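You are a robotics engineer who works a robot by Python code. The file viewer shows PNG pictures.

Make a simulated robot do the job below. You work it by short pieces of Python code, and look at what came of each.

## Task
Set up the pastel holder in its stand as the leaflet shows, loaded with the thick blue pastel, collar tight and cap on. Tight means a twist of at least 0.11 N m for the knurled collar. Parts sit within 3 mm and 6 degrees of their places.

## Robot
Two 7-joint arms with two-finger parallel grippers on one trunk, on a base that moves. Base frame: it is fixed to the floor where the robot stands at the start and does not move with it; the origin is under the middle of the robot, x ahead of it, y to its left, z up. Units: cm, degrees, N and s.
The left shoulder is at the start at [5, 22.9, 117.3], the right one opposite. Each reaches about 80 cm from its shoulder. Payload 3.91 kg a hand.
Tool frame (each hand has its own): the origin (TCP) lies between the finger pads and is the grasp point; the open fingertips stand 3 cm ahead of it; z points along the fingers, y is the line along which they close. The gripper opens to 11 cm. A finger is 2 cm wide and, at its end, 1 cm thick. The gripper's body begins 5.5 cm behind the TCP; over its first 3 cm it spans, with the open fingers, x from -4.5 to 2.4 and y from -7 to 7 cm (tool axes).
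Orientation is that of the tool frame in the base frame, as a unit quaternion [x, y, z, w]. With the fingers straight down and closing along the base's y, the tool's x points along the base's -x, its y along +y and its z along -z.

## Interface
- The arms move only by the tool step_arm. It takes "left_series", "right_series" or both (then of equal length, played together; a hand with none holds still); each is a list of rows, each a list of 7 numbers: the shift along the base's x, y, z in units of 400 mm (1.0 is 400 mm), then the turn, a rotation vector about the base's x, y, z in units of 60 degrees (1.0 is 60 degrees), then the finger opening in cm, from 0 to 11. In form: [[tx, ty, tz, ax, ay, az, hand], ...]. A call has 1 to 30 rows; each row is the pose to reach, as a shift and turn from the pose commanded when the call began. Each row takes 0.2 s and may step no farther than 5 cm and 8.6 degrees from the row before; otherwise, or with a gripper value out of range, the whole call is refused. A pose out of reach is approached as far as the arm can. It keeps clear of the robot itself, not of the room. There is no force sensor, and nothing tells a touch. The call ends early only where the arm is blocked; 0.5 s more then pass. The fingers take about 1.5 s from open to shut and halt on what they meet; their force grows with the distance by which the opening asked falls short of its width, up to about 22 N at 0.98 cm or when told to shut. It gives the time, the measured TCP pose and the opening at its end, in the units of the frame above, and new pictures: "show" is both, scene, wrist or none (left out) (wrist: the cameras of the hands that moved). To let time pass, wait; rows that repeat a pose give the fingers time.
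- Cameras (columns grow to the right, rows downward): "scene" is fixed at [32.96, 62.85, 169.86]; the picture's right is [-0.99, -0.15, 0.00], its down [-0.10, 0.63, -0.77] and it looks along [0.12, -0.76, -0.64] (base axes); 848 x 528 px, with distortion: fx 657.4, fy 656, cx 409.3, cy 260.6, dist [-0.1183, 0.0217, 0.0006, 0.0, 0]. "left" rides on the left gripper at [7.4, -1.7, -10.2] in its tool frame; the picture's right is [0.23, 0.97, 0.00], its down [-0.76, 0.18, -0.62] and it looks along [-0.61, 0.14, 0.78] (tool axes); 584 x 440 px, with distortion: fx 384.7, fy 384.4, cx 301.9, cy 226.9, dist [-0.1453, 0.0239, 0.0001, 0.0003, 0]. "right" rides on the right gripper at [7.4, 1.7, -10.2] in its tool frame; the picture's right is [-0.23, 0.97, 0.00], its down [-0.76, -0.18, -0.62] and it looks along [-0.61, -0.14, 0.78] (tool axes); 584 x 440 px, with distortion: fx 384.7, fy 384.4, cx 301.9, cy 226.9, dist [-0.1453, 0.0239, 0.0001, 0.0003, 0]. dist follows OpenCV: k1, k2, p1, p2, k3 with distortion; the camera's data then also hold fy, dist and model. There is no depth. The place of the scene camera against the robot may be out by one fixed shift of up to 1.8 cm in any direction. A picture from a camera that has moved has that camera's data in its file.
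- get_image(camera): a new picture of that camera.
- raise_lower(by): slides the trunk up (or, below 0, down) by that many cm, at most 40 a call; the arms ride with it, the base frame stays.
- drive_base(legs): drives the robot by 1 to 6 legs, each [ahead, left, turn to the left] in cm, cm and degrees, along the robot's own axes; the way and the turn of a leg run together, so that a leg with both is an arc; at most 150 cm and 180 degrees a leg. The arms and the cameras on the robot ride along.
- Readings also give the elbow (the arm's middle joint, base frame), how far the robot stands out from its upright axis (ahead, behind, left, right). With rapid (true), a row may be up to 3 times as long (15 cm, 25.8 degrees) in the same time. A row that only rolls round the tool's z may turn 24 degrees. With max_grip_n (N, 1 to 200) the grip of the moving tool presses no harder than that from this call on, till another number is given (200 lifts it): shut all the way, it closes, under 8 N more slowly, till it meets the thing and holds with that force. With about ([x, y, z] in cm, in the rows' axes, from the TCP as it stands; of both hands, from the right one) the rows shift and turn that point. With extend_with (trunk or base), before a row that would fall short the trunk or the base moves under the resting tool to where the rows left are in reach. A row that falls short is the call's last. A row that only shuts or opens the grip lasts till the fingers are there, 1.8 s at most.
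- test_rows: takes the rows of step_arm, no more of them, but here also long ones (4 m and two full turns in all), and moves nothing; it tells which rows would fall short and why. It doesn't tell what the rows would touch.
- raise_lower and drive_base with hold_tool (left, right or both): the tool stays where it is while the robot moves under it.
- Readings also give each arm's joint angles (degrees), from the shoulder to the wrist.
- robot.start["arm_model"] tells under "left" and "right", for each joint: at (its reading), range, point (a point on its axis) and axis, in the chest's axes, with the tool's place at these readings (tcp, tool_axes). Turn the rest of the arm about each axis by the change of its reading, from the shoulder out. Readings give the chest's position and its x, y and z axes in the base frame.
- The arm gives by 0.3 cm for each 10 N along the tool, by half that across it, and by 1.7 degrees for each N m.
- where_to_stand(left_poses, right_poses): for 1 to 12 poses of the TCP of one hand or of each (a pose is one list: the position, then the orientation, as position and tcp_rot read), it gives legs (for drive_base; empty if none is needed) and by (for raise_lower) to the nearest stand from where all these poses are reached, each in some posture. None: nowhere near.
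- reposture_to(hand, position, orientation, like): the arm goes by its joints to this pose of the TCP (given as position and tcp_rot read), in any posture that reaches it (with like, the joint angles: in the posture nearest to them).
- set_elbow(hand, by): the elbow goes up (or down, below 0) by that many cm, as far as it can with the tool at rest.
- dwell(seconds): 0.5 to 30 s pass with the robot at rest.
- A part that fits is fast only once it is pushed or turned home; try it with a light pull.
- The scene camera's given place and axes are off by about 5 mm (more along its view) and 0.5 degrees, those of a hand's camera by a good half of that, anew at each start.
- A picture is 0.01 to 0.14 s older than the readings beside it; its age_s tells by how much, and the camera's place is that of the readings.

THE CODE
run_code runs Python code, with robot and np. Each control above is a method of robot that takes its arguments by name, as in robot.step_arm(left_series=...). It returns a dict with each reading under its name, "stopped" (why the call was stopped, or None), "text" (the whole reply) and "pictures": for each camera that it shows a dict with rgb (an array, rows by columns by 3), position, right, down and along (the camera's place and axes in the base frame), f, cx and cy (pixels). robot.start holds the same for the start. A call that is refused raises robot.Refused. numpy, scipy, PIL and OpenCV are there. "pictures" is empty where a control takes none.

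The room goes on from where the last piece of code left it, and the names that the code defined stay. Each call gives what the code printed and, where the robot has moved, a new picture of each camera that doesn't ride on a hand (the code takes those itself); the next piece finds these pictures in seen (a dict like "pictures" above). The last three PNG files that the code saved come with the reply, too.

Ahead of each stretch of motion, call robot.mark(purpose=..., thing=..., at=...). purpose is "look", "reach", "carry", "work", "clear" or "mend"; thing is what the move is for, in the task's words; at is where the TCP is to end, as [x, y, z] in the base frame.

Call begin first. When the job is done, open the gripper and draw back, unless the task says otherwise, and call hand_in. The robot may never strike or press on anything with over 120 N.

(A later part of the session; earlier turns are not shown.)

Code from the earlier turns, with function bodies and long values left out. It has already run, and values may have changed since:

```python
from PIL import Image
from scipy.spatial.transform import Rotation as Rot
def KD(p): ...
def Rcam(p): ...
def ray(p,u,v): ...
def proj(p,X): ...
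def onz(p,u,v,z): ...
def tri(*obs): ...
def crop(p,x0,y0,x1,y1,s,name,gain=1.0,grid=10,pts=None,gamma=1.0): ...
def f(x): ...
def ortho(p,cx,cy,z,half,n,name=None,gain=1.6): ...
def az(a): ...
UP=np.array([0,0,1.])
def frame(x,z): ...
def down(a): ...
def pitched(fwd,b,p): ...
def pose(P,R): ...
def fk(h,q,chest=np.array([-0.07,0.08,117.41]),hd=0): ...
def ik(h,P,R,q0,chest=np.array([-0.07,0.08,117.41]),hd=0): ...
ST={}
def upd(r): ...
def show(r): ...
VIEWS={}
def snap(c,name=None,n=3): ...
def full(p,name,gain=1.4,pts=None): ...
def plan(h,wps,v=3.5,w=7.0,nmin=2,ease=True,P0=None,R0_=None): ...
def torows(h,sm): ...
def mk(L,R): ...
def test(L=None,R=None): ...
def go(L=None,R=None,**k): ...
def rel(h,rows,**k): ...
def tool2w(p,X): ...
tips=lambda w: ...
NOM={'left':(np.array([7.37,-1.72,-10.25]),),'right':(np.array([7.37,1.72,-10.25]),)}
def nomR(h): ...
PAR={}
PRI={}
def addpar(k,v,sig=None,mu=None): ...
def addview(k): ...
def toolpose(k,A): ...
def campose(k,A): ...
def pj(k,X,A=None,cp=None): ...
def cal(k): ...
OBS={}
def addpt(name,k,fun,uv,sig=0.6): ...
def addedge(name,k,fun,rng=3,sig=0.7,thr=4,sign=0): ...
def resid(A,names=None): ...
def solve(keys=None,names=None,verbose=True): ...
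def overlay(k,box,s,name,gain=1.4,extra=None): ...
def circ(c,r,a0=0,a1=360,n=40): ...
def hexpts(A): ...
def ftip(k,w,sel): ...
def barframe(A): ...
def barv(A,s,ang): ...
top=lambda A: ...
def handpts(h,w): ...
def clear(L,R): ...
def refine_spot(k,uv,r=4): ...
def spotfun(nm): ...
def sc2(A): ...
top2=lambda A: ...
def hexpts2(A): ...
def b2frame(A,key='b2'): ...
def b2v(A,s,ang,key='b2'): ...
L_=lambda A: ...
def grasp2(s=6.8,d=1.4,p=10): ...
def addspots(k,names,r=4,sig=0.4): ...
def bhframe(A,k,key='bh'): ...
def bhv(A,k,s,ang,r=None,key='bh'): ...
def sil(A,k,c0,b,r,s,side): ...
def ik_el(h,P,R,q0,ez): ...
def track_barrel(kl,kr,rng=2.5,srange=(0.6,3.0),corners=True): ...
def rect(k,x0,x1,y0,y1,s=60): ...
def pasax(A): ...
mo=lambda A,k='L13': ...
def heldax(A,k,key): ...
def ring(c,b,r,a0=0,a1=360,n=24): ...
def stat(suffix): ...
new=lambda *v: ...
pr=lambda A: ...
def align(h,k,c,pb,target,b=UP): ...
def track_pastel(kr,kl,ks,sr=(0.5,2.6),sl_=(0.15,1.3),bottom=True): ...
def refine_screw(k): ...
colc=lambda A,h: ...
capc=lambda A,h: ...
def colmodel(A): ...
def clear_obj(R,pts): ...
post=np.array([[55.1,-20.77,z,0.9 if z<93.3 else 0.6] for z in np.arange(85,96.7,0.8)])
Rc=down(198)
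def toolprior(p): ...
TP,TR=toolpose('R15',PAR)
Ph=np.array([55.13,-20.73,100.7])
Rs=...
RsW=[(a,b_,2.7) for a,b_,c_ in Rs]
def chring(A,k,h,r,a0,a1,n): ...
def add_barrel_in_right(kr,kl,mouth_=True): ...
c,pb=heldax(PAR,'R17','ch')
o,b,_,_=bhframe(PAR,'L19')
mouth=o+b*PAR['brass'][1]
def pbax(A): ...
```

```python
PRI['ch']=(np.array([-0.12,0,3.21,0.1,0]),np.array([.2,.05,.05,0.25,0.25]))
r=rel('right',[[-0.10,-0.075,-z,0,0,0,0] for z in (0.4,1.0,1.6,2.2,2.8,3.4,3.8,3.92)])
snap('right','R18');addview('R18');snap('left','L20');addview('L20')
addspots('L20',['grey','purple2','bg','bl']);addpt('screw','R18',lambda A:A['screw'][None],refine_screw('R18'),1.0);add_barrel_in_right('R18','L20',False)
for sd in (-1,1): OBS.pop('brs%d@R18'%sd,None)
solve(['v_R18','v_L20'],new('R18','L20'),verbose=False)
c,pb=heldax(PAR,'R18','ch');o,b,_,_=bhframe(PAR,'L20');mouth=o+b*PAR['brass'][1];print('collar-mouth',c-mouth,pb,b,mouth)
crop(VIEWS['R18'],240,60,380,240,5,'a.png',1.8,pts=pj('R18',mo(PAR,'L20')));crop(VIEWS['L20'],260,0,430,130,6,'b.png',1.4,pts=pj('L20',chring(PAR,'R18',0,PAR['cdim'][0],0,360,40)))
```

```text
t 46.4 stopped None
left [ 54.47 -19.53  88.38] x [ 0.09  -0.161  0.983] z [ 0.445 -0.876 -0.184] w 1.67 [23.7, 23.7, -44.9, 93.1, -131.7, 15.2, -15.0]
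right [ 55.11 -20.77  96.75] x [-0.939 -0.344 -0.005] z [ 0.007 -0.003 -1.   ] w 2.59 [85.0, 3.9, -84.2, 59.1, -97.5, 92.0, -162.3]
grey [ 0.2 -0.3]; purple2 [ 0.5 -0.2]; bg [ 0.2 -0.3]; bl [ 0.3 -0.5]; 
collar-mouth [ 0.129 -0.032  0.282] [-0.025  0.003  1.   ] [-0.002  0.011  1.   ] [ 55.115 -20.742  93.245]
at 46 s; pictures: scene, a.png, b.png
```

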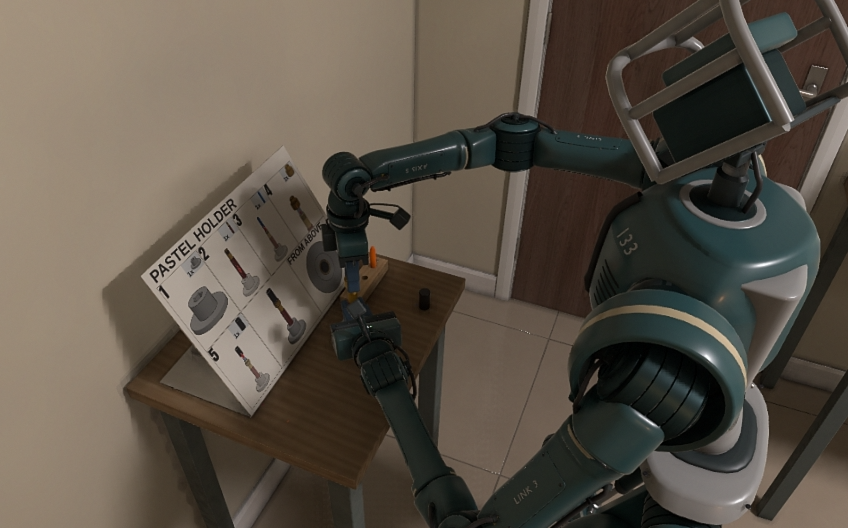

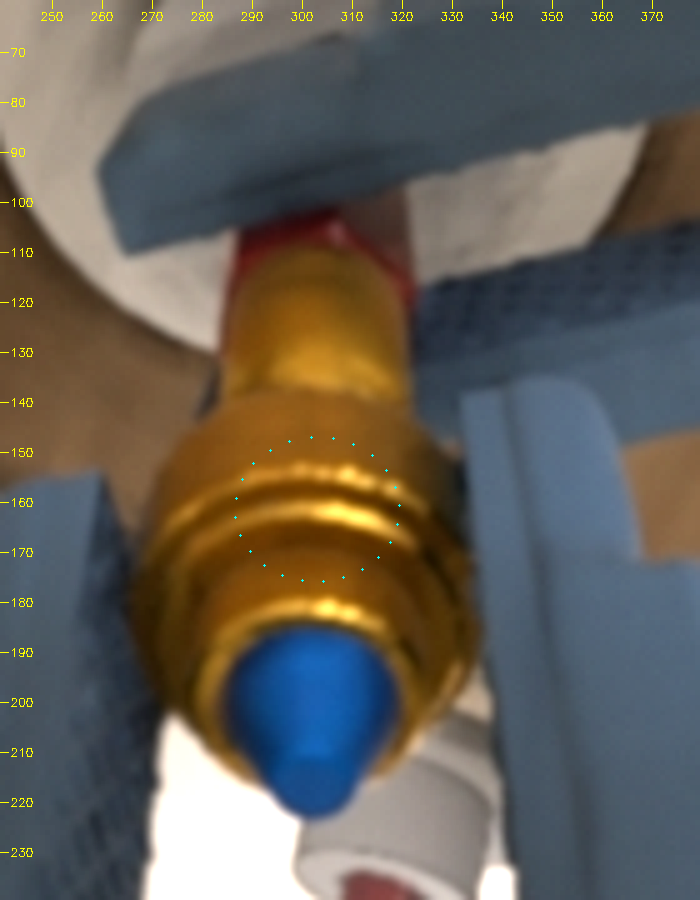

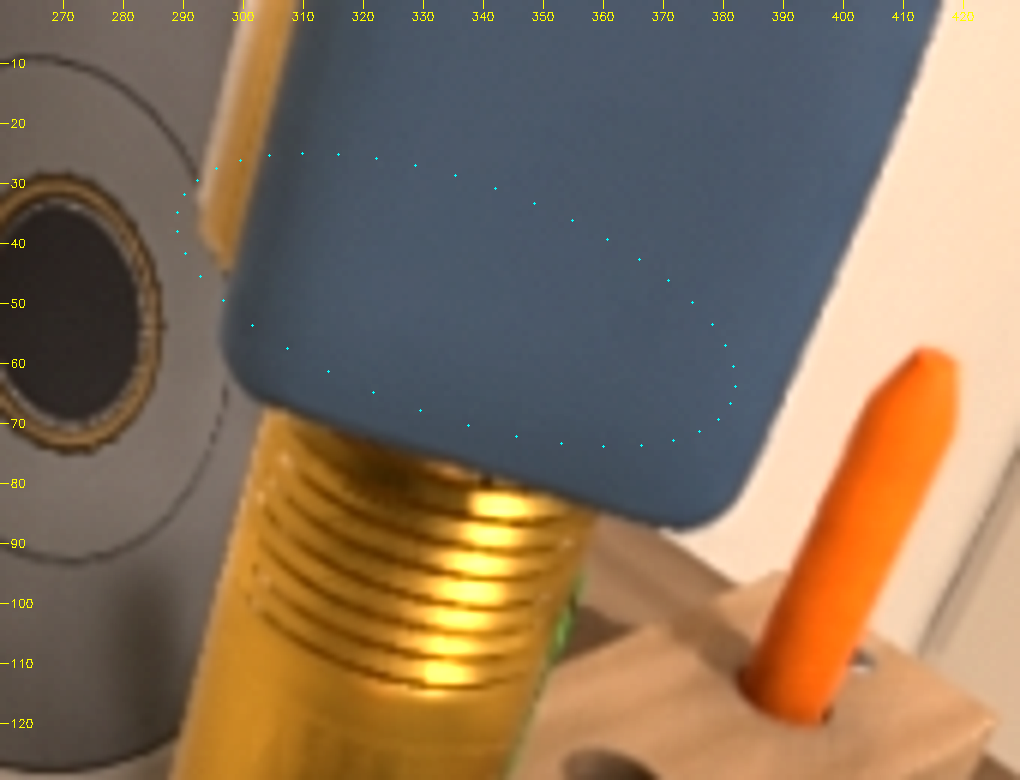

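```python
r=rel('right',[[-0.02,0.04,-z,0,0,0,0] for z in (0.25,0.55,0.85,1.1)])
def look(kr,kl):
    snap('right',kr);addview(kr);snap('left',kl);addview(kl)
    TP,TR=toolpose(kr,PAR);print('TCP',TP,'collar bottom - mouth',(heldax(PAR,kr,'ch')[0]-mouth))
    crop(VIEWS[kr],240,90,380,260,5,'a.png',1.8);crop(VIEWS[kl],250,0,430,190,5,'b.png',1.4)
look('R19','L21')
```

```text
t 47.5 stopped None
left [ 54.46 -19.53  88.37] x [ 0.088 -0.158  0.983] z [ 0.444 -0.877 -0.181] w 1.67 [23.8, 23.8, -45.1, 93.0, -131.5, 14.9, -15.1]
right [ 54.96 -20.63  96.16] x [-0.939 -0.343 -0.011] z [ 0.013 -0.004 -1.   ] w 2.59 [84.5, 3.7, -84.4, 59.1, -97.9, 91.3, -162.2]
TCP [ 55.038 -20.63   96.255] collar bottom - mouth [ 0.122  0.148 -0.229]
at 48 s; pictures: scene, a.png, b.png
```

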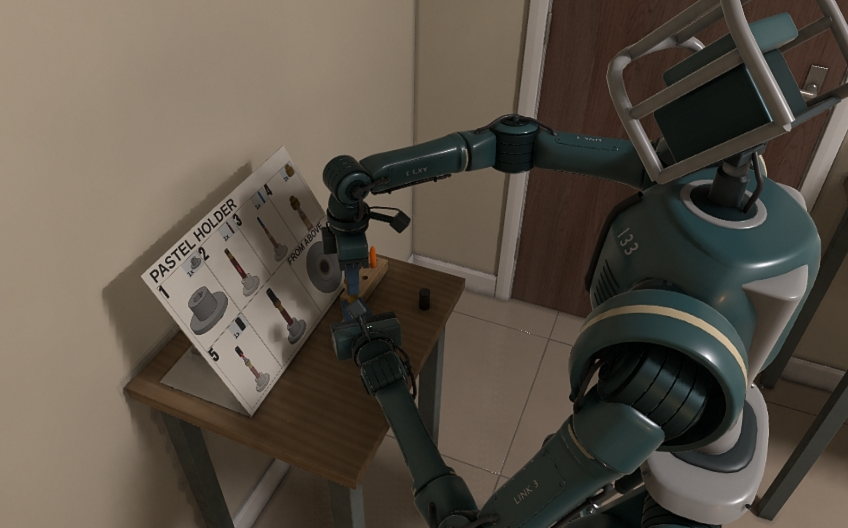

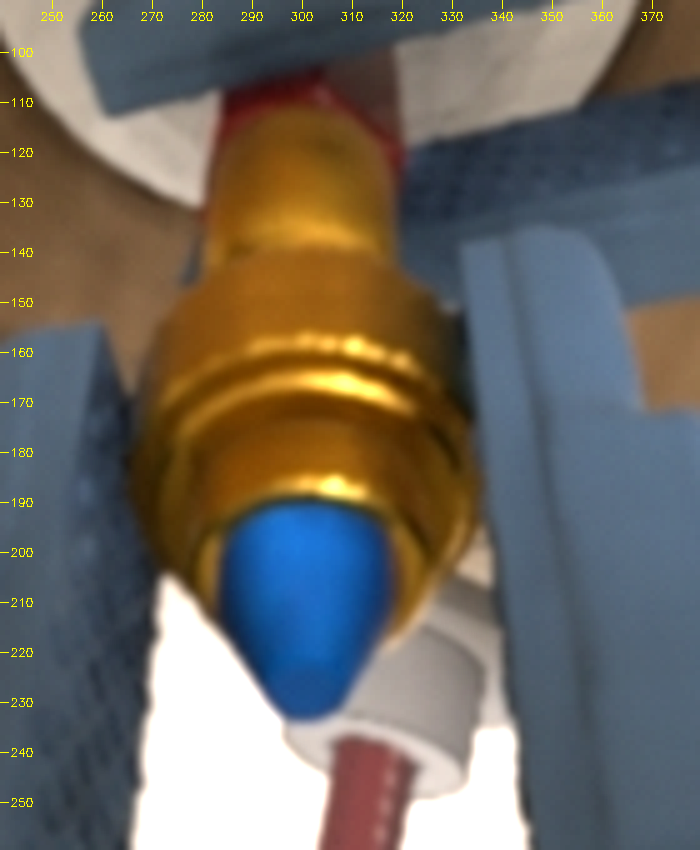

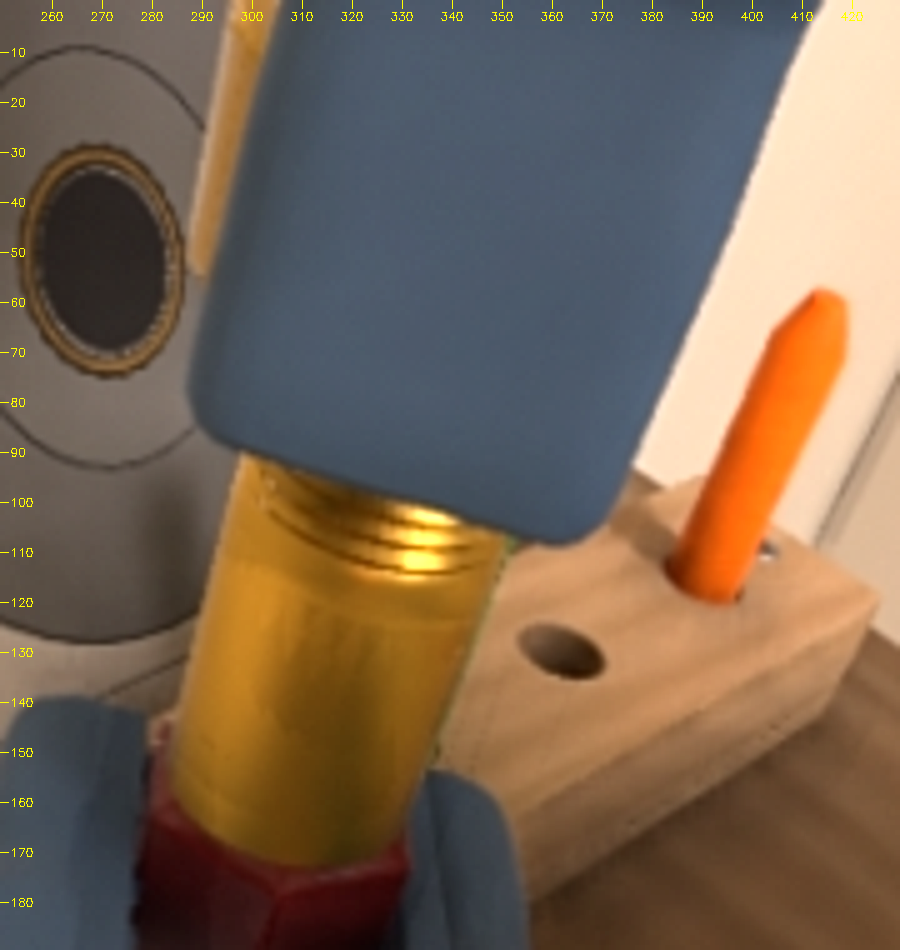

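```python
def fitcollar(kr,kl,key,init,barrel=True,nb=(140,260),sl=((-1,0.15,1.2),),verbose=True):
    addpar(key,init,[.3,.05,.4,3,1])
    ax=lambda A:heldax(A,kr,key)
    rg_=lambda A,h,r,a0,a1,n:ring(ax(A)[0]+ax(A)[1]*h,ax(A)[1],r,a0,a1,n)
    caz=np.degrees(np.arctan2(*(campose(kr,PAR)[0]-mouth)[1::-1]))
    for it in range(3):
        addedge('chb',kr,lambda A:rg_(A,0,A['cdim'][0],caz-55,caz+55,12),rng=3,thr=2)
        addedge('chi',kr,lambda A:rg_(A,A['cdim'][3],A['neck'][1],caz-60,caz+60,12),rng=3)
        for sd,s0,s1 in sl: addedge('chs%d'%sd,kl,lambda A,sd=sd,s0=s0,s1=s1:sil(A,kl,*ax(A),A['cdim'][0],np.linspace(s0,s1,10),sd),rng=4)
        solve([key,'v_'+kr,'v_'+kl],new(kr,kl),verbose=False)
    c,pb=ax(PAR);o,b,_,_=bhframe(PAR,kl);m=o+b*PAR['brass'][1]
    stat((kr,kl));print(key,PAR[key],'collar-mouth',c-m,pb,b)
    return c,pb,m
addspots('L21',['grey','purple2','bg','bl']);addpt('screw','R19',lambda A:A['screw'][None],refine_screw('R19'),1.0)
addedge('fl2','R19',lambda A:circ([*A['stand2'],A['sdim'][2]],A['sdim'][1],-120,-10,25),rng=4)
for sd in (-1,1): addedge('brs%d'%sd,'R19',lambda A,sd=sd:sil(A,'R19',*bhframe(A,'L21')[:2],A['brass'][0],np.linspace(8.9,9.8,6),sd),rng=3,thr=2)
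for sd in (-1,1): print(sd,pj('L21',sil(PAR,'L21',mouth,UP,1.336,[0,1],sd)))
addpt('chc','L21',lambda A:sil(A,'L21',*heldax(A,'R19','ch2'),A['cdim'][0],[0.0],1),(288.6,53),1.5)
c,pb,m=fitcollar('R19','L21','ch2',[-0.15,0,3.0,0,0],sl=((1,0.15,1.2),))
overlay('R19',(240,90,380,260),5,'a.png',1.8);overlay('L21',(270,0,330,100),9,'b.png',1.3)
```

```text
grey [ 0.4 -0.5]; purple2 [ 0.4 -0.6]; bg [ 0.3 -0.8]; bl [ 0.5 -0.5]; 
-1 [[289.265  47.358]
 [297.361  11.725]]
1 [[381.056  76.84 ]
 [394.746  43.271]]
{'grey@L21': (2, 0.09), 'purple2@L21': (2, 0.06), 'bg@L21': (2, 0.12), 'bl@L21': (2, 0.11), 'screw@R19': (2, 0.32), 'fl2@R19': (24, 0.1), 'brs-1@R19': (6, 0.33), 'brs1@R19': (6, 0.66), 'chc@L21': (2, 60.55), 'chb@R19': (12, 1.12), 'chi@R19': (11, 0.81)}
ch2 [-0.244 -0.021  3.308 -0.389  0.458] collar-mouth [ 0.259  0.114 -0.245] [-0.007  0.015  1.   ] [-0.003  0.013  1.   ]
at 48 s; pictures: a.png, b.png
```

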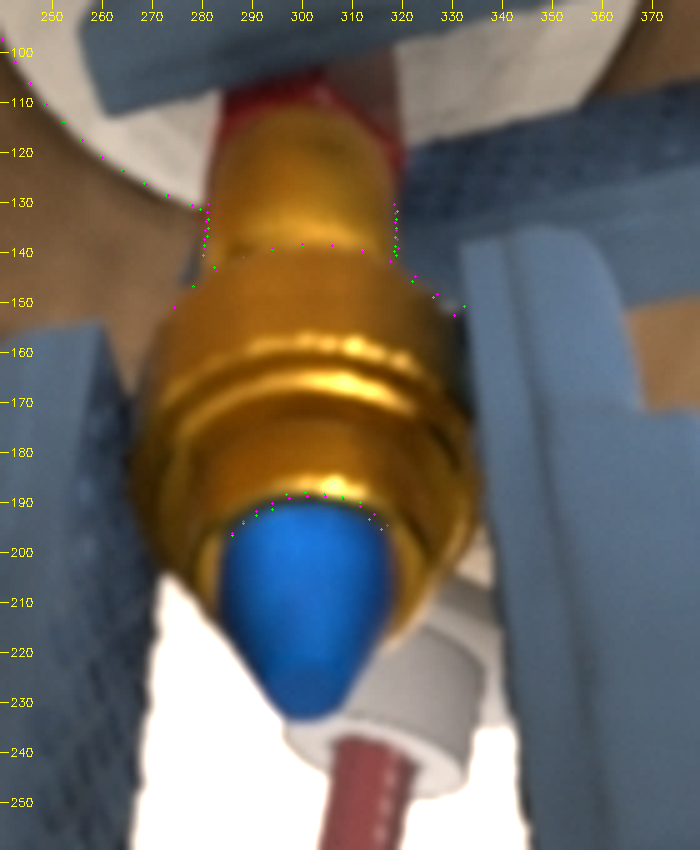

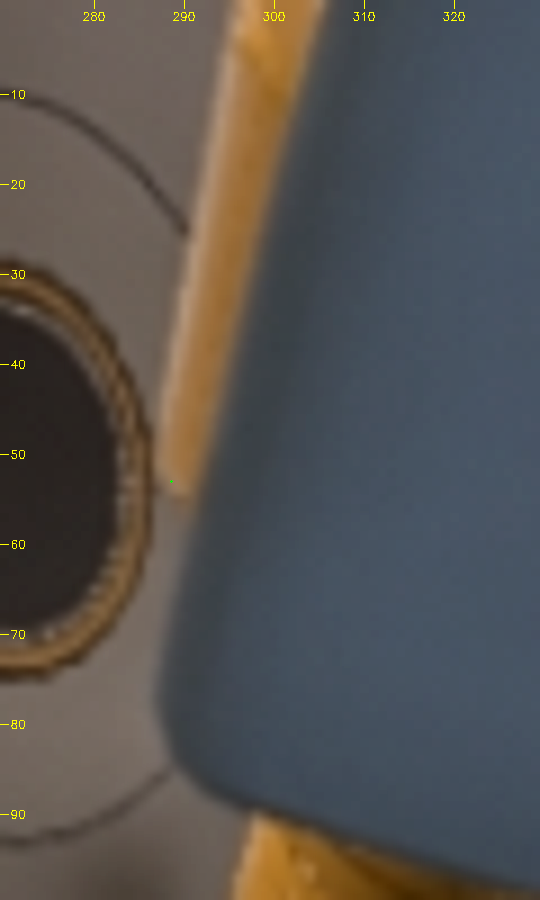

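```python
OBS.pop('chs1@L21',None)
addpt('chc','L21',lambda A:sil(A,'L21',*heldax(A,'R19','ch2'),A['cdim'][0],[0.0],-1),(287.3,51.5),1.5)
c,pb,m=fitcollar('R19','L21','ch2',[-0.12,0,3.0,0,0],sl=((-1,0.15,1.2),))
a=crop(VIEWS['R18'],255,120,350,240,8,None,1.8);b_=crop(VIEWS['R19'],255,120,350,240,8,None,1.8);Image.fromarray(np.hstack([a,b_])).save('a.png')
overlay('L21',(270,0,330,100),9,'b.png',1.3,extra=sil(PAR,'L21',m,b,1.336,np.linspace(-0.2,1.3,10),-1))
```

```text
{'grey@L21': (2, 0.04), 'purple2@L21': (2, 0.11), 'bg@L21': (2, 0.22), 'bl@L21': (2, 0.0), 'screw@R19': (2, 0.41), 'fl2@R19': (24, 0.13), 'brs-1@R19': (6, 0.31), 'brs1@R19': (6, 0.71), 'chc@L21': (2, 1.84), 'chb@R19': (12, 1.16), 'chi@R19': (12, 1.06), 'chs-1@L21': (10, 0.47)}
ch2 [-0.148  0.008  3.131 -0.211  0.721] collar-mouth [ 0.084  0.101 -0.1  ] [-0.013  0.018  1.   ] [-0.003  0.012  1.   ]
at 48 s; pictures: a.png, b.png
```

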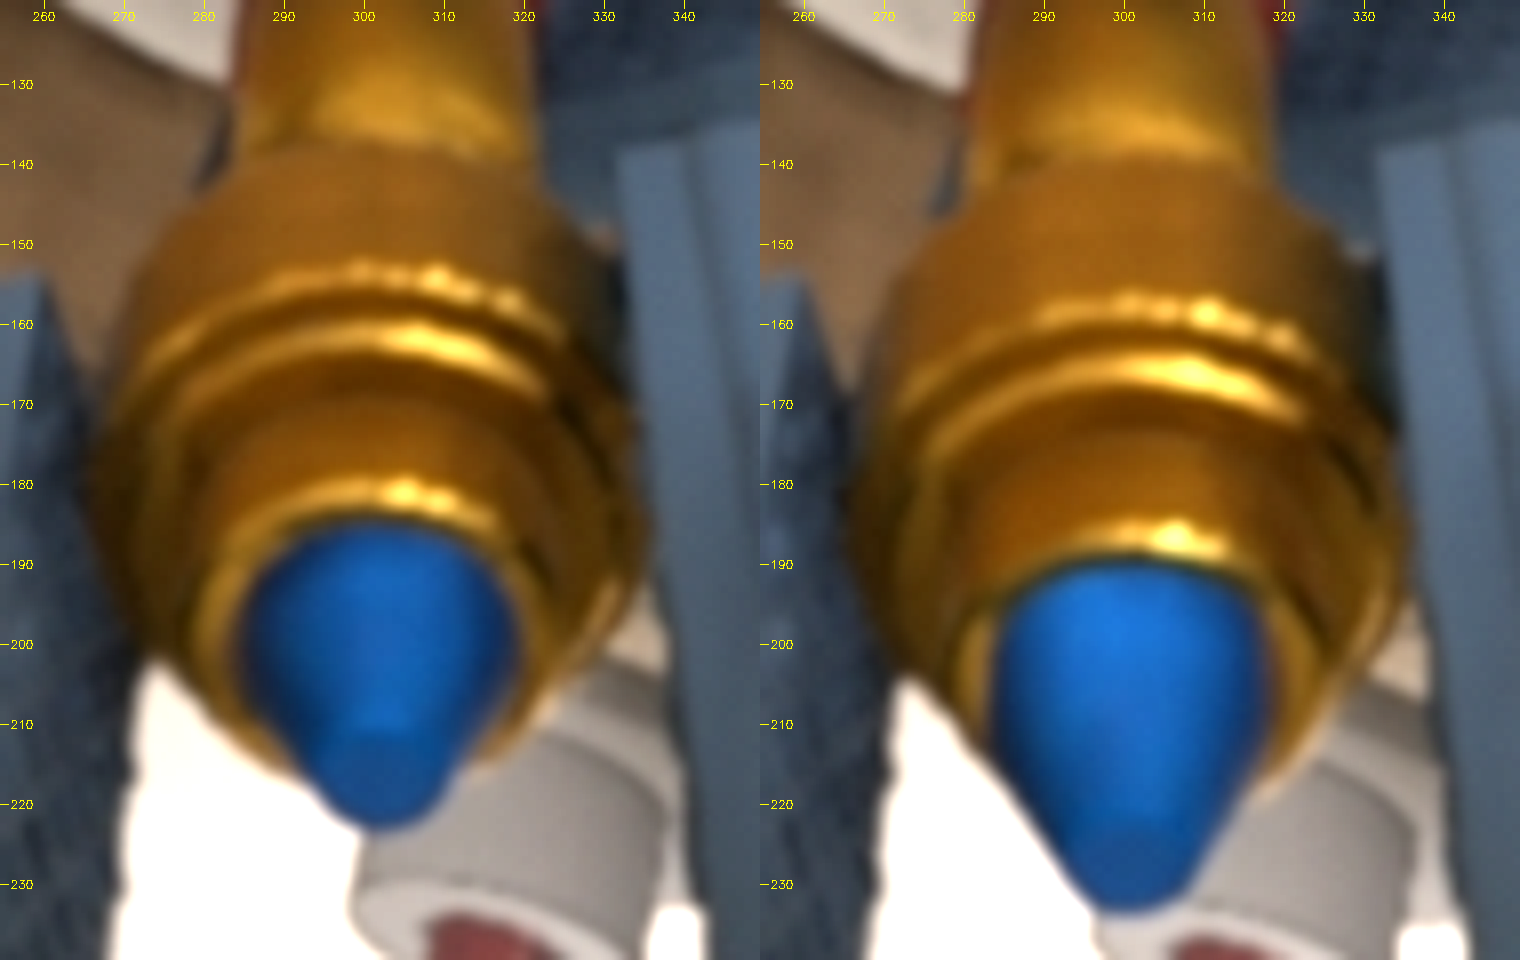

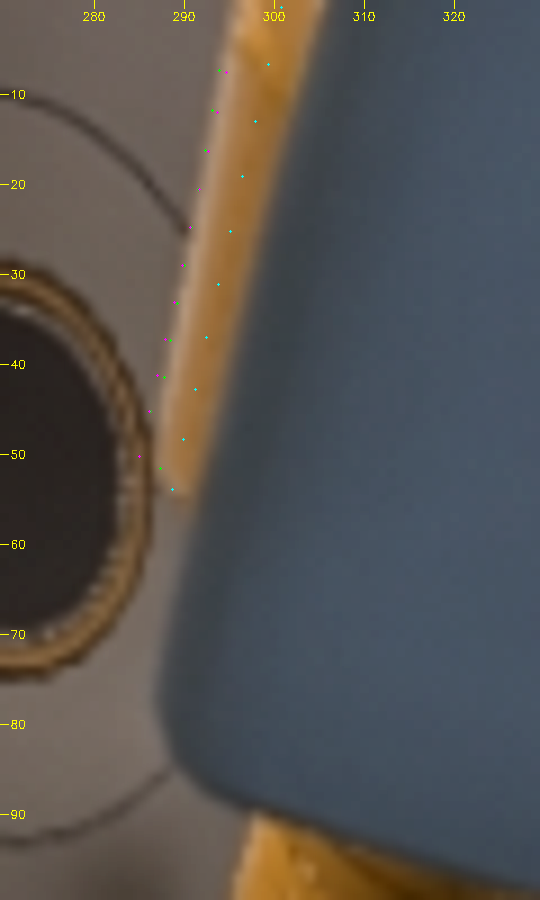

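```python
robot.mark(purpose='mend',thing='knurled collar',at=[55.1,-20.72,96.2])
r=rel('right',[[0,-0.02,0.3,0,0,0,0],[0,-0.03,0.52,0,0,0,0],[0,-0.03,0.52,0,0,0,3.6]])
look('R20','L22')
crop(VIEWS['L22'],250,0,430,190,5,'b.png',1.4,pts=pj('L22',sil(PAR,'L22',m,b,1.336,np.linspace(-1.5,1.3,15),-1)))
```

```text
t 48.4 stopped None
left [ 54.45 -19.53  88.38] x [ 0.092 -0.16   0.983] z [ 0.447 -0.876 -0.184] w 1.67 [23.6, 23.8, -44.8, 93.2, -131.7, 15.2, -15.0]
right [ 55.23 -20.85  96.15] x [-0.939 -0.343  0.001] z [ 0.001 -0.004 -1.   ] w 3.58 [84.6, 3.7, -84.4, 58.7, -97.5, 91.8, -162.6]
TCP [ 55.193 -20.798  96.27 ] collar bottom - mouth [ 0.242 -0.017 -0.216]
at 48 s; pictures: scene, a.png, b.png
```

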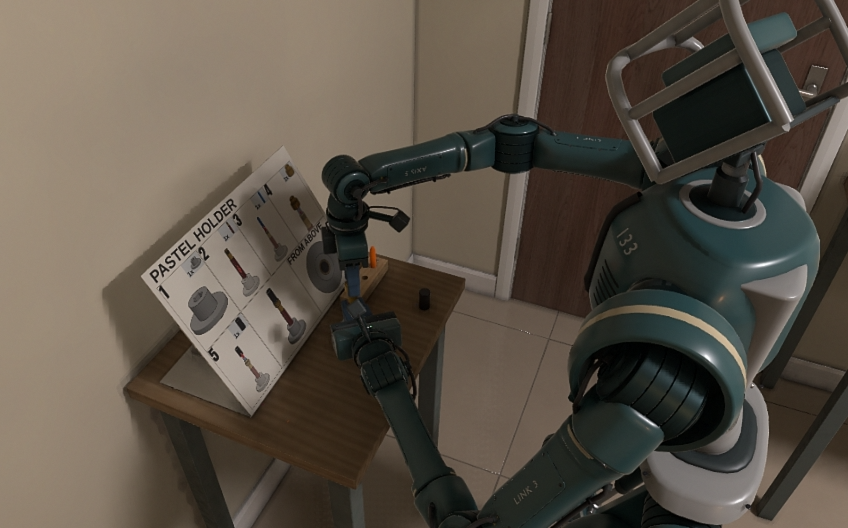

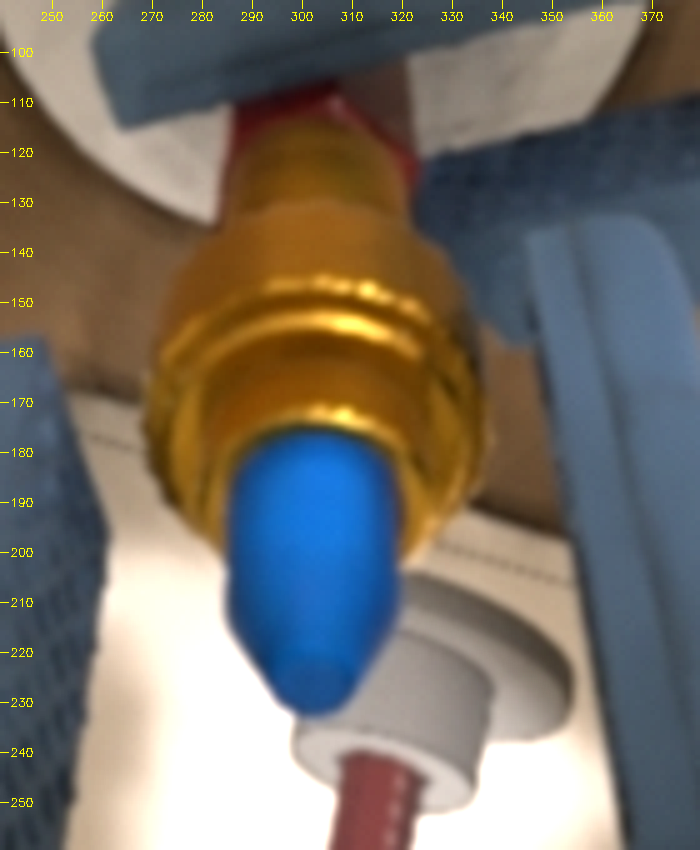

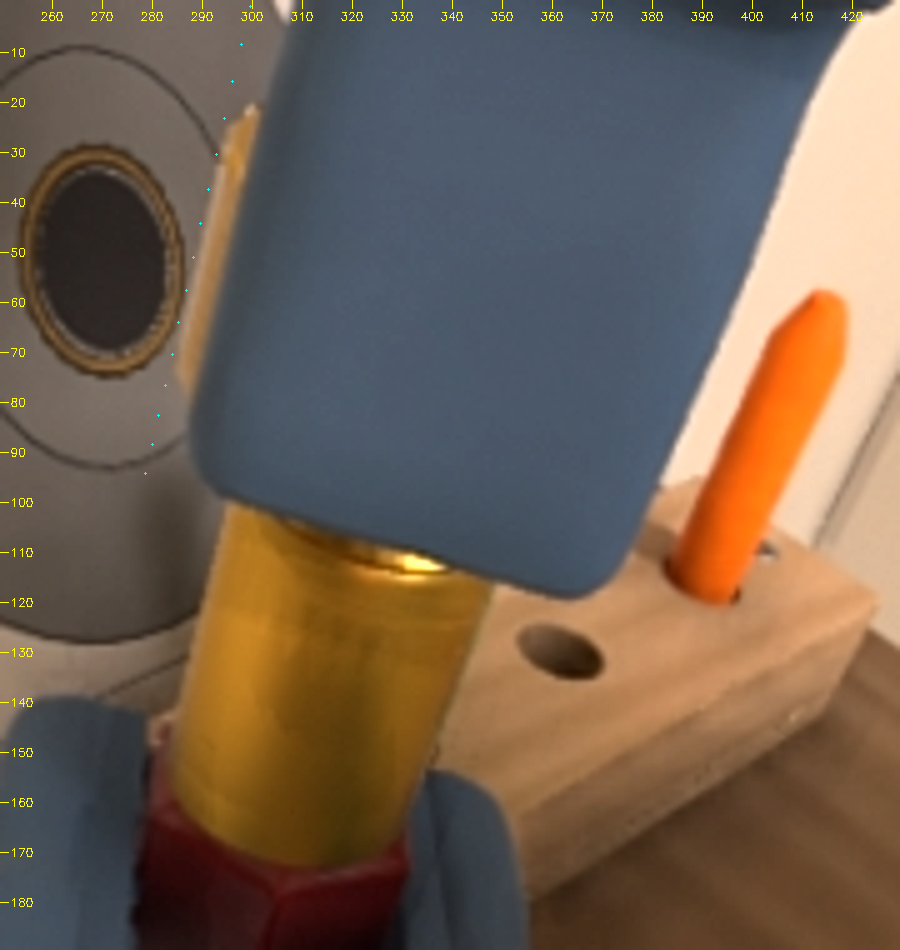

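```python
def onbar(A,kl,key):
    o,b,_,_=bhframe(A,kl);return o+b*(A['brass'][1]-A[key][0]),b
def fit_on(kr,kl,key,init,screw=True,sides=(-1,),arc=None,flange=True):
    addpar(key,[init],[0.4]);ax=lambda A:onbar(A,kl,key)
    rg_=lambda A,h,r,a0,a1,n:ring(ax(A)[0]+ax(A)[1]*h,ax(A)[1],r,a0,a1,n)
    caz=np.degrees(np.arctan2(*(campose(kr,PAR)[0]-mouth)[1::-1]))
    addspots(kl,['grey','purple2','bg','bl'])
    if screw: addpt('screw',kr,lambda A:A['screw'][None],refine_screw(kr),1.0)
    if flange: addedge('fl2',kr,lambda A:circ([*A['stand2'],A['sdim'][2]],A['sdim'][1],-120,-10,25),rng=4)
    for it in range(3):
        addedge('chb',kr,lambda A:rg_(A,0,A['cdim'][0]-0.04,caz-50,caz+50,12),rng=3,thr=2)
        addedge('chi',kr,lambda A:rg_(A,A['cdim'][3],A['neck'][1]-0.03,caz-70,caz+70,14),rng=3)
        for sd in (-1,1): addedge('pas%d'%sd,kr,lambda A,sd=sd:sil(A,kr,*ax(A),pr(A),np.linspace(2.6,3.3,5),sd),rng=3)
        solve([key,'v_'+kr,'v_'+kl],new(kr,kl),verbose=False)
    stat((kr,kl));c,b=ax(PAR);TP,TR=toolpose(kr,PAR);print('depth',PAR[key],'collar bottom',c,'in tool',TR.inv().apply(c-TP),'TCP',TP)
    return c,b
addpt('chc','L22',lambda A:sil(A,'L22',*onbar(A,'L22','d1'),A['cdim'][0]-0.03,[0.0,1.35],-1),[(285.3,75),(295.5,24.5)],1.0)
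c,b=fit_on('R20','L22','d1',0.75)
overlay('R20',(240,90,380,260),5,'a.png',1.8)
```

```text
grey [-0.1 -0.3]; purple2 [-0.1 -0.2]; bg [-0.1 -0.3]; bl [ 0.1 -0.2]; 
{'chc@L22': (4, 2.28), 'grey@L22': (2, 0.09), 'purple2@L22': (2, 0.07), 'bg@L22': (2, 0.07), 'bl@L22': (2, 0.05), 'screw@R20': (2, 0.27), 'fl2@R20': (25, 0.18), 'chb@R20': (12, 1.59), 'chi@R20': (14, 1.09), 'pas-1@R20': (5, 1.24), 'pas1@R20': (5, 1.13)}
depth [0.812] collar bottom [ 55.094 -20.773  92.428] in tool [-0.029  0.043  3.828] TCP [ 55.086 -20.809  96.257]
at 48 s; pictures: a.png
```

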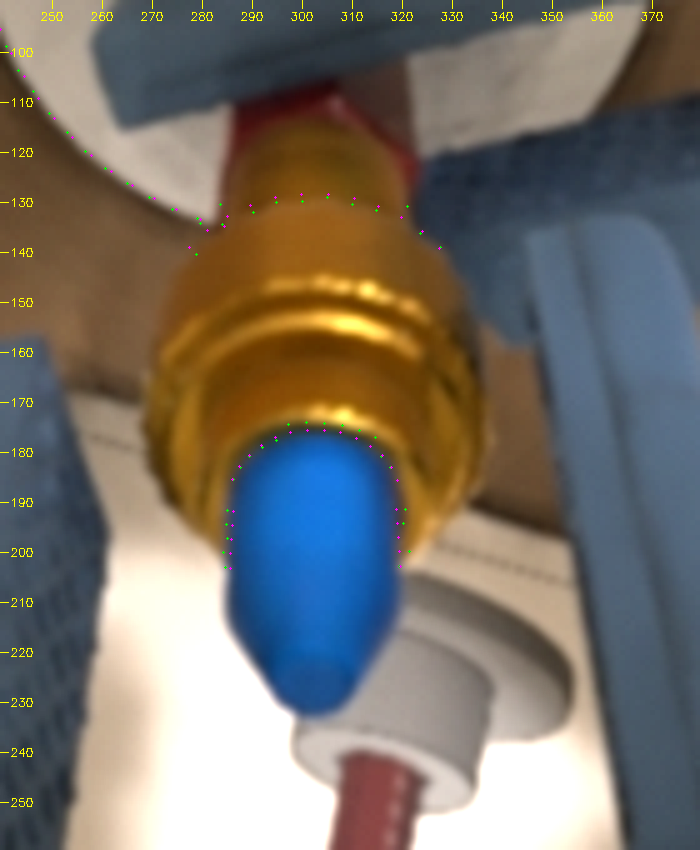

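```python
robot.mark(purpose='work',thing='knurled collar',at=[55.1,-20.77,94.6])
r=rel('right',[[0.015,0.05,-0.5,0,0,0,3.4],[0.015,0.05,-1.0,0,0,0,3.2],[0.015,0.05,-1.0,0,0,0,3.2],[0.015,0.05,-1.0,0,0,0,0]],max_grip_n=11)
look('R21','L23')
```

```text
t 49.9 stopped None
left [ 54.44 -19.51  88.38] x [ 0.09  -0.158  0.983] z [ 0.446 -0.877 -0.181] w 1.67 [23.7, 23.8, -44.9, 93.2, -131.6, 15.0, -15.0]
right [ 55.04 -20.74  95.24] x [-0.939 -0.343  0.001] z [ 0.001 -0.006 -1.   ] w 2.55 [83.7, 3.5, -85.0, 58.5, -98.0, 90.8, -162.5]
TCP [ 55.123 -20.737  95.253] collar bottom - mouth [ 0.171  0.038 -1.233]
at 50 s; pictures: scene, a.png, b.png
```

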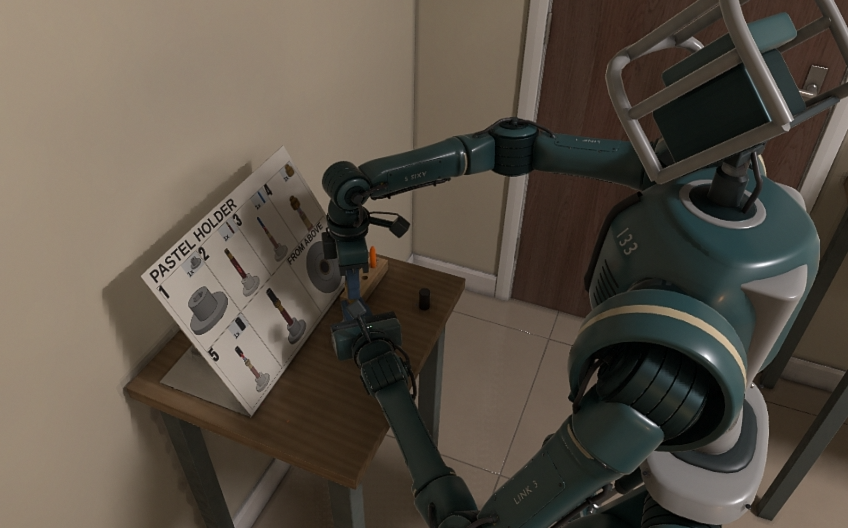

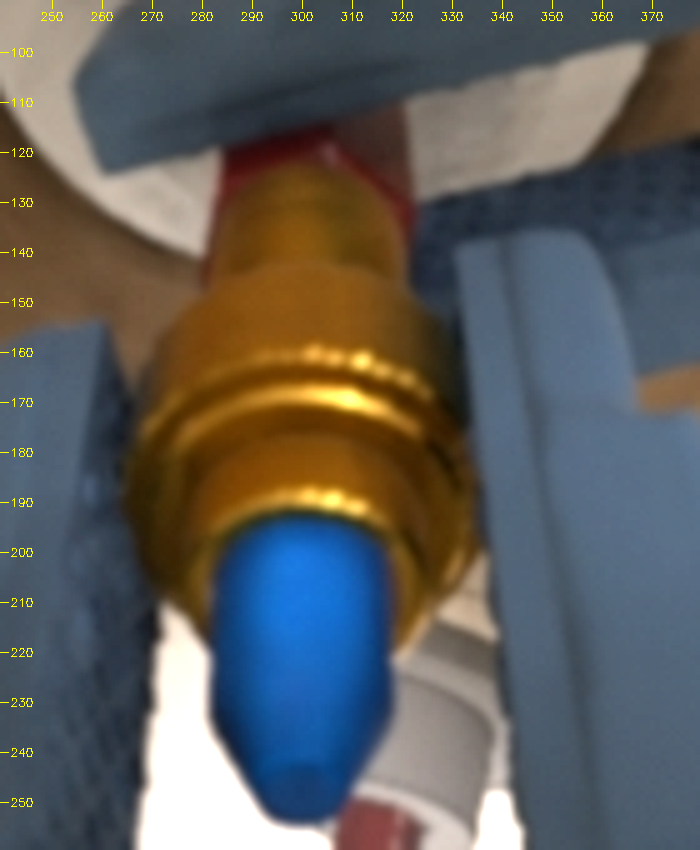

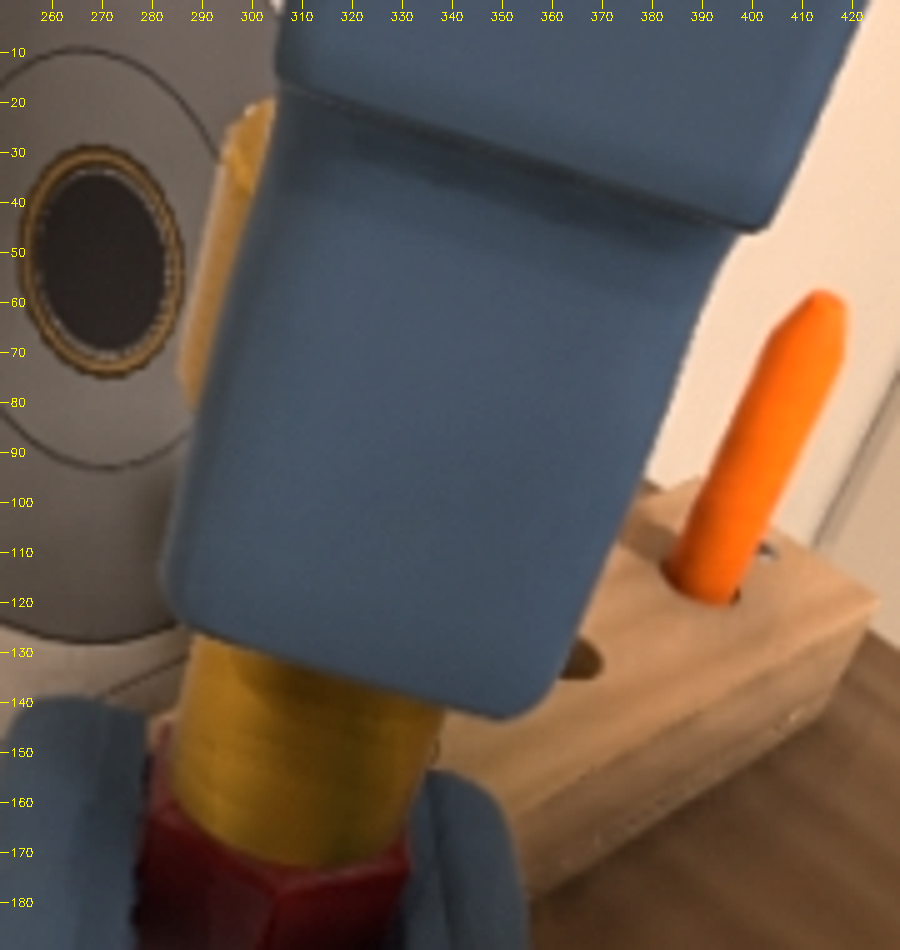

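```python
def turn(angles,dz,w=0,dxy=(0,0),pre=None,**k):
    ax=ST['right']['R'].apply([0,0,1]);ax=np.array([0.001,-0.005,-1.]);ax/=np.linalg.norm(ax)
    dz=np.broadcast_to(dz,len(angles))
    rows=(pre or [])+[[dxy[0],dxy[1],z,*(ax*a),w] for a,z in zip(angles,dz)]
    return rel('right',rows,**k)
try:
    r=turn([0,10,28,46,64,80,90],-0.2)
except robot.Refused as e:
    print('refused',e)
else:
    look('R22','L24')
```

```text
t 51.7 stopped None
left [ 54.43 -19.52  88.37] x [ 0.088 -0.158  0.983] z [ 0.444 -0.877 -0.181] w 1.67 [23.6, 23.8, -44.6, 93.6, -131.9, 15.5, -14.8]
right [ 55.03 -20.69  95.19] x [-0.343  0.939 -0.014] z [ 0.005 -0.013 -1.   ] w 2.54 [82.2, 3.2, -81.7, 58.7, -101.4, 92.8, -72.5]
TCP [ 55.039 -20.626  95.171] collar bottom - mouth [-0.009 -0.085 -1.312]
at 52 s; pictures: scene, a.png, b.png
```

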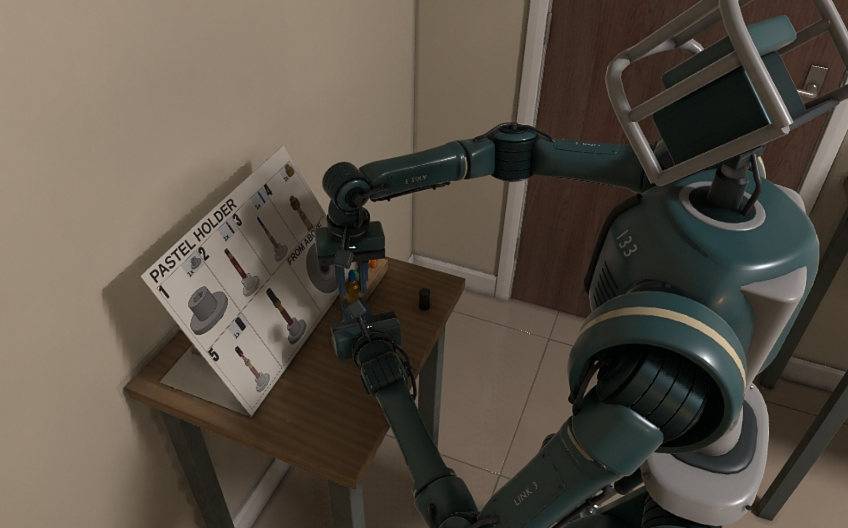

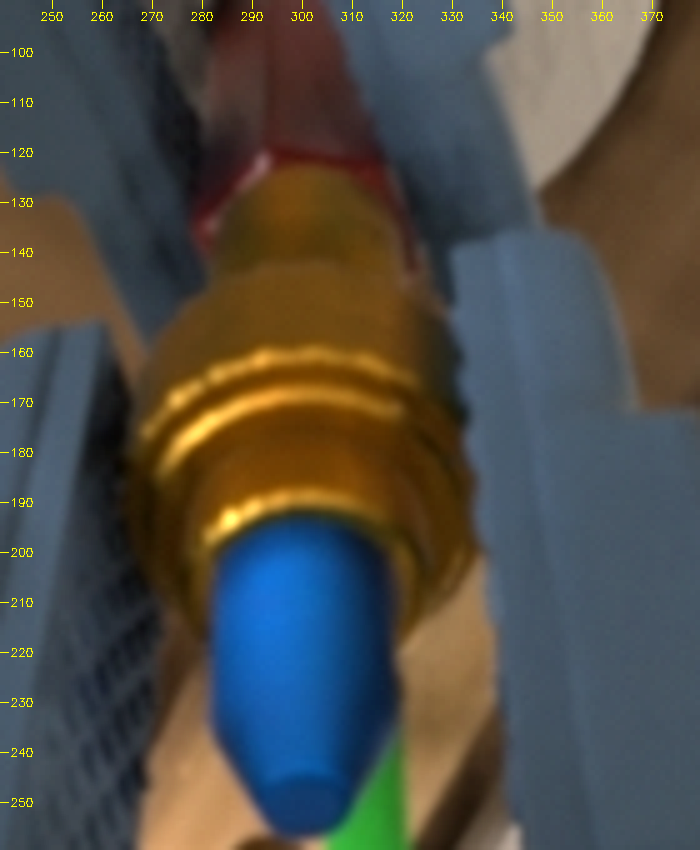

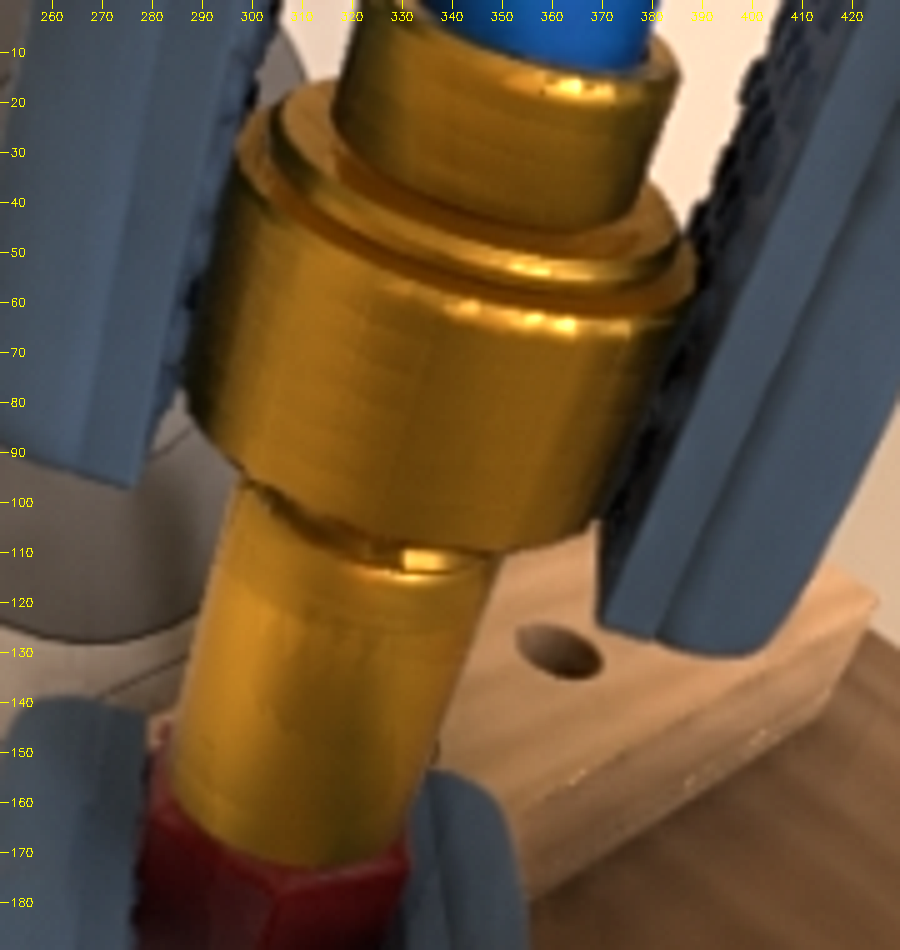

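```python
addpar('cg',[1.31,0.76,2.46,1.55])  # bottom-edge radius, neck radius, top height, neck-base height
def depth_left(kl,init,fitdim=False,arc=(75,160),name='b.png'):
    key='d_'+kl;addpar(key,[init,0,0],[0.4,0.03,0.03])
    def ax(A):
        c,b=onbar(A,kl,key);return c+[A[key][1],A[key][2],0],b
    rg_=lambda A,h,r,a0,a1,n:ring(ax(A)[0]+ax(A)[1]*h,ax(A)[1],r,a0,a1,n)
    for it in range(3):
        addedge('cb',kl,lambda A:rg_(A,0,A['cg'][0],*arc,20),rng=4 if it==0 else 2.5,thr=2)
        addedge('ct',kl,lambda A:rg_(A,A['cg'][2],A['neck'][1],85,170,12),rng=4 if it==0 else 2.5,thr=2)
        for sd in (-1,1): addedge('cn%d'%sd,kl,lambda A,sd=sd:sil(A,kl,*ax(A),A['cg'][1],np.linspace(1.85,2.3,5),sd),rng=3)
        solve([key]+(['cg'] if fitdim else []),[n for n in new(kl) if n[:2] in('cb','ct','cn')],verbose=False)
    stat((kl,));print('depth',PAR[key],PAR['cg']);overlay(kl,(250,0,430,190),5,name,1.4)
    return PAR[key][0]
PRI['cg']=(PAR['cg'].copy(),np.array([0.02,0.05,0.1,0.1]))
depth_left('L24',0.9,True)
```

```text
{'cb@L24': (20, 0.67), 'ct@L24': (12, 0.48), 'cn-1@L24': (3, 0.35), 'cn1@L24': (5, 0.15)}
depth [ 0.782 -0.009 -0.002] [1.308 0.836 2.341 1.55 ]
at 52 s; pictures: b.png
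```

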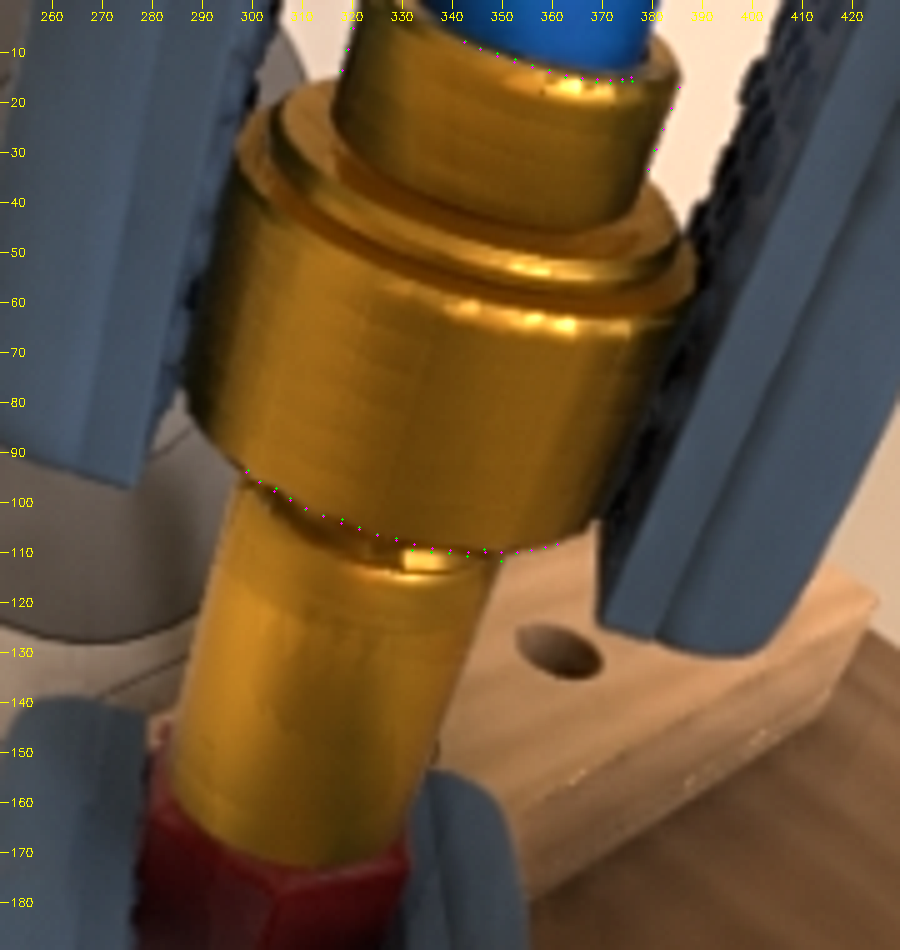

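```python
ang=[10,28,46,64,82,100,118,136,154,170,180]
try:
    r=turn(ang,-0.05-0.15*np.array(ang)/180)
except robot.Refused as e:
    print('refused',e)
    r=turn([0]+ang,-0.17)
look('R23','L25');depth_left('L25',0.95)
```

```text
t 54.2 stopped None
left [ 54.44 -19.51  88.37] x [ 0.091 -0.158  0.983] z [ 0.443 -0.878 -0.182] w 1.67 [23.7, 23.8, -44.7, 93.4, -131.7, 15.4, -14.8]
right [ 55.11 -20.76  94.98] x [ 0.341 -0.94   0.007] z [ 0.003 -0.007 -1.   ] w 2.53 [75.5, 1.6, -69.2, 58.3, -113.5, 99.1, 105.2]
TCP [ 55.083 -20.753  95.077] collar bottom - mouth [-0.077  0.132 -1.41 ]
{'cb@L25': (18, 0.71), 'ct@L25': (12, 0.79), 'cn-1@L25': (4, 0.18), 'cn1@L25': (5, 0.06)}
depth [ 0.85  -0.01   0.007] [1.308 0.836 2.341 1.55 ]
at 54 s; pictures: scene, a.png, b.png
```

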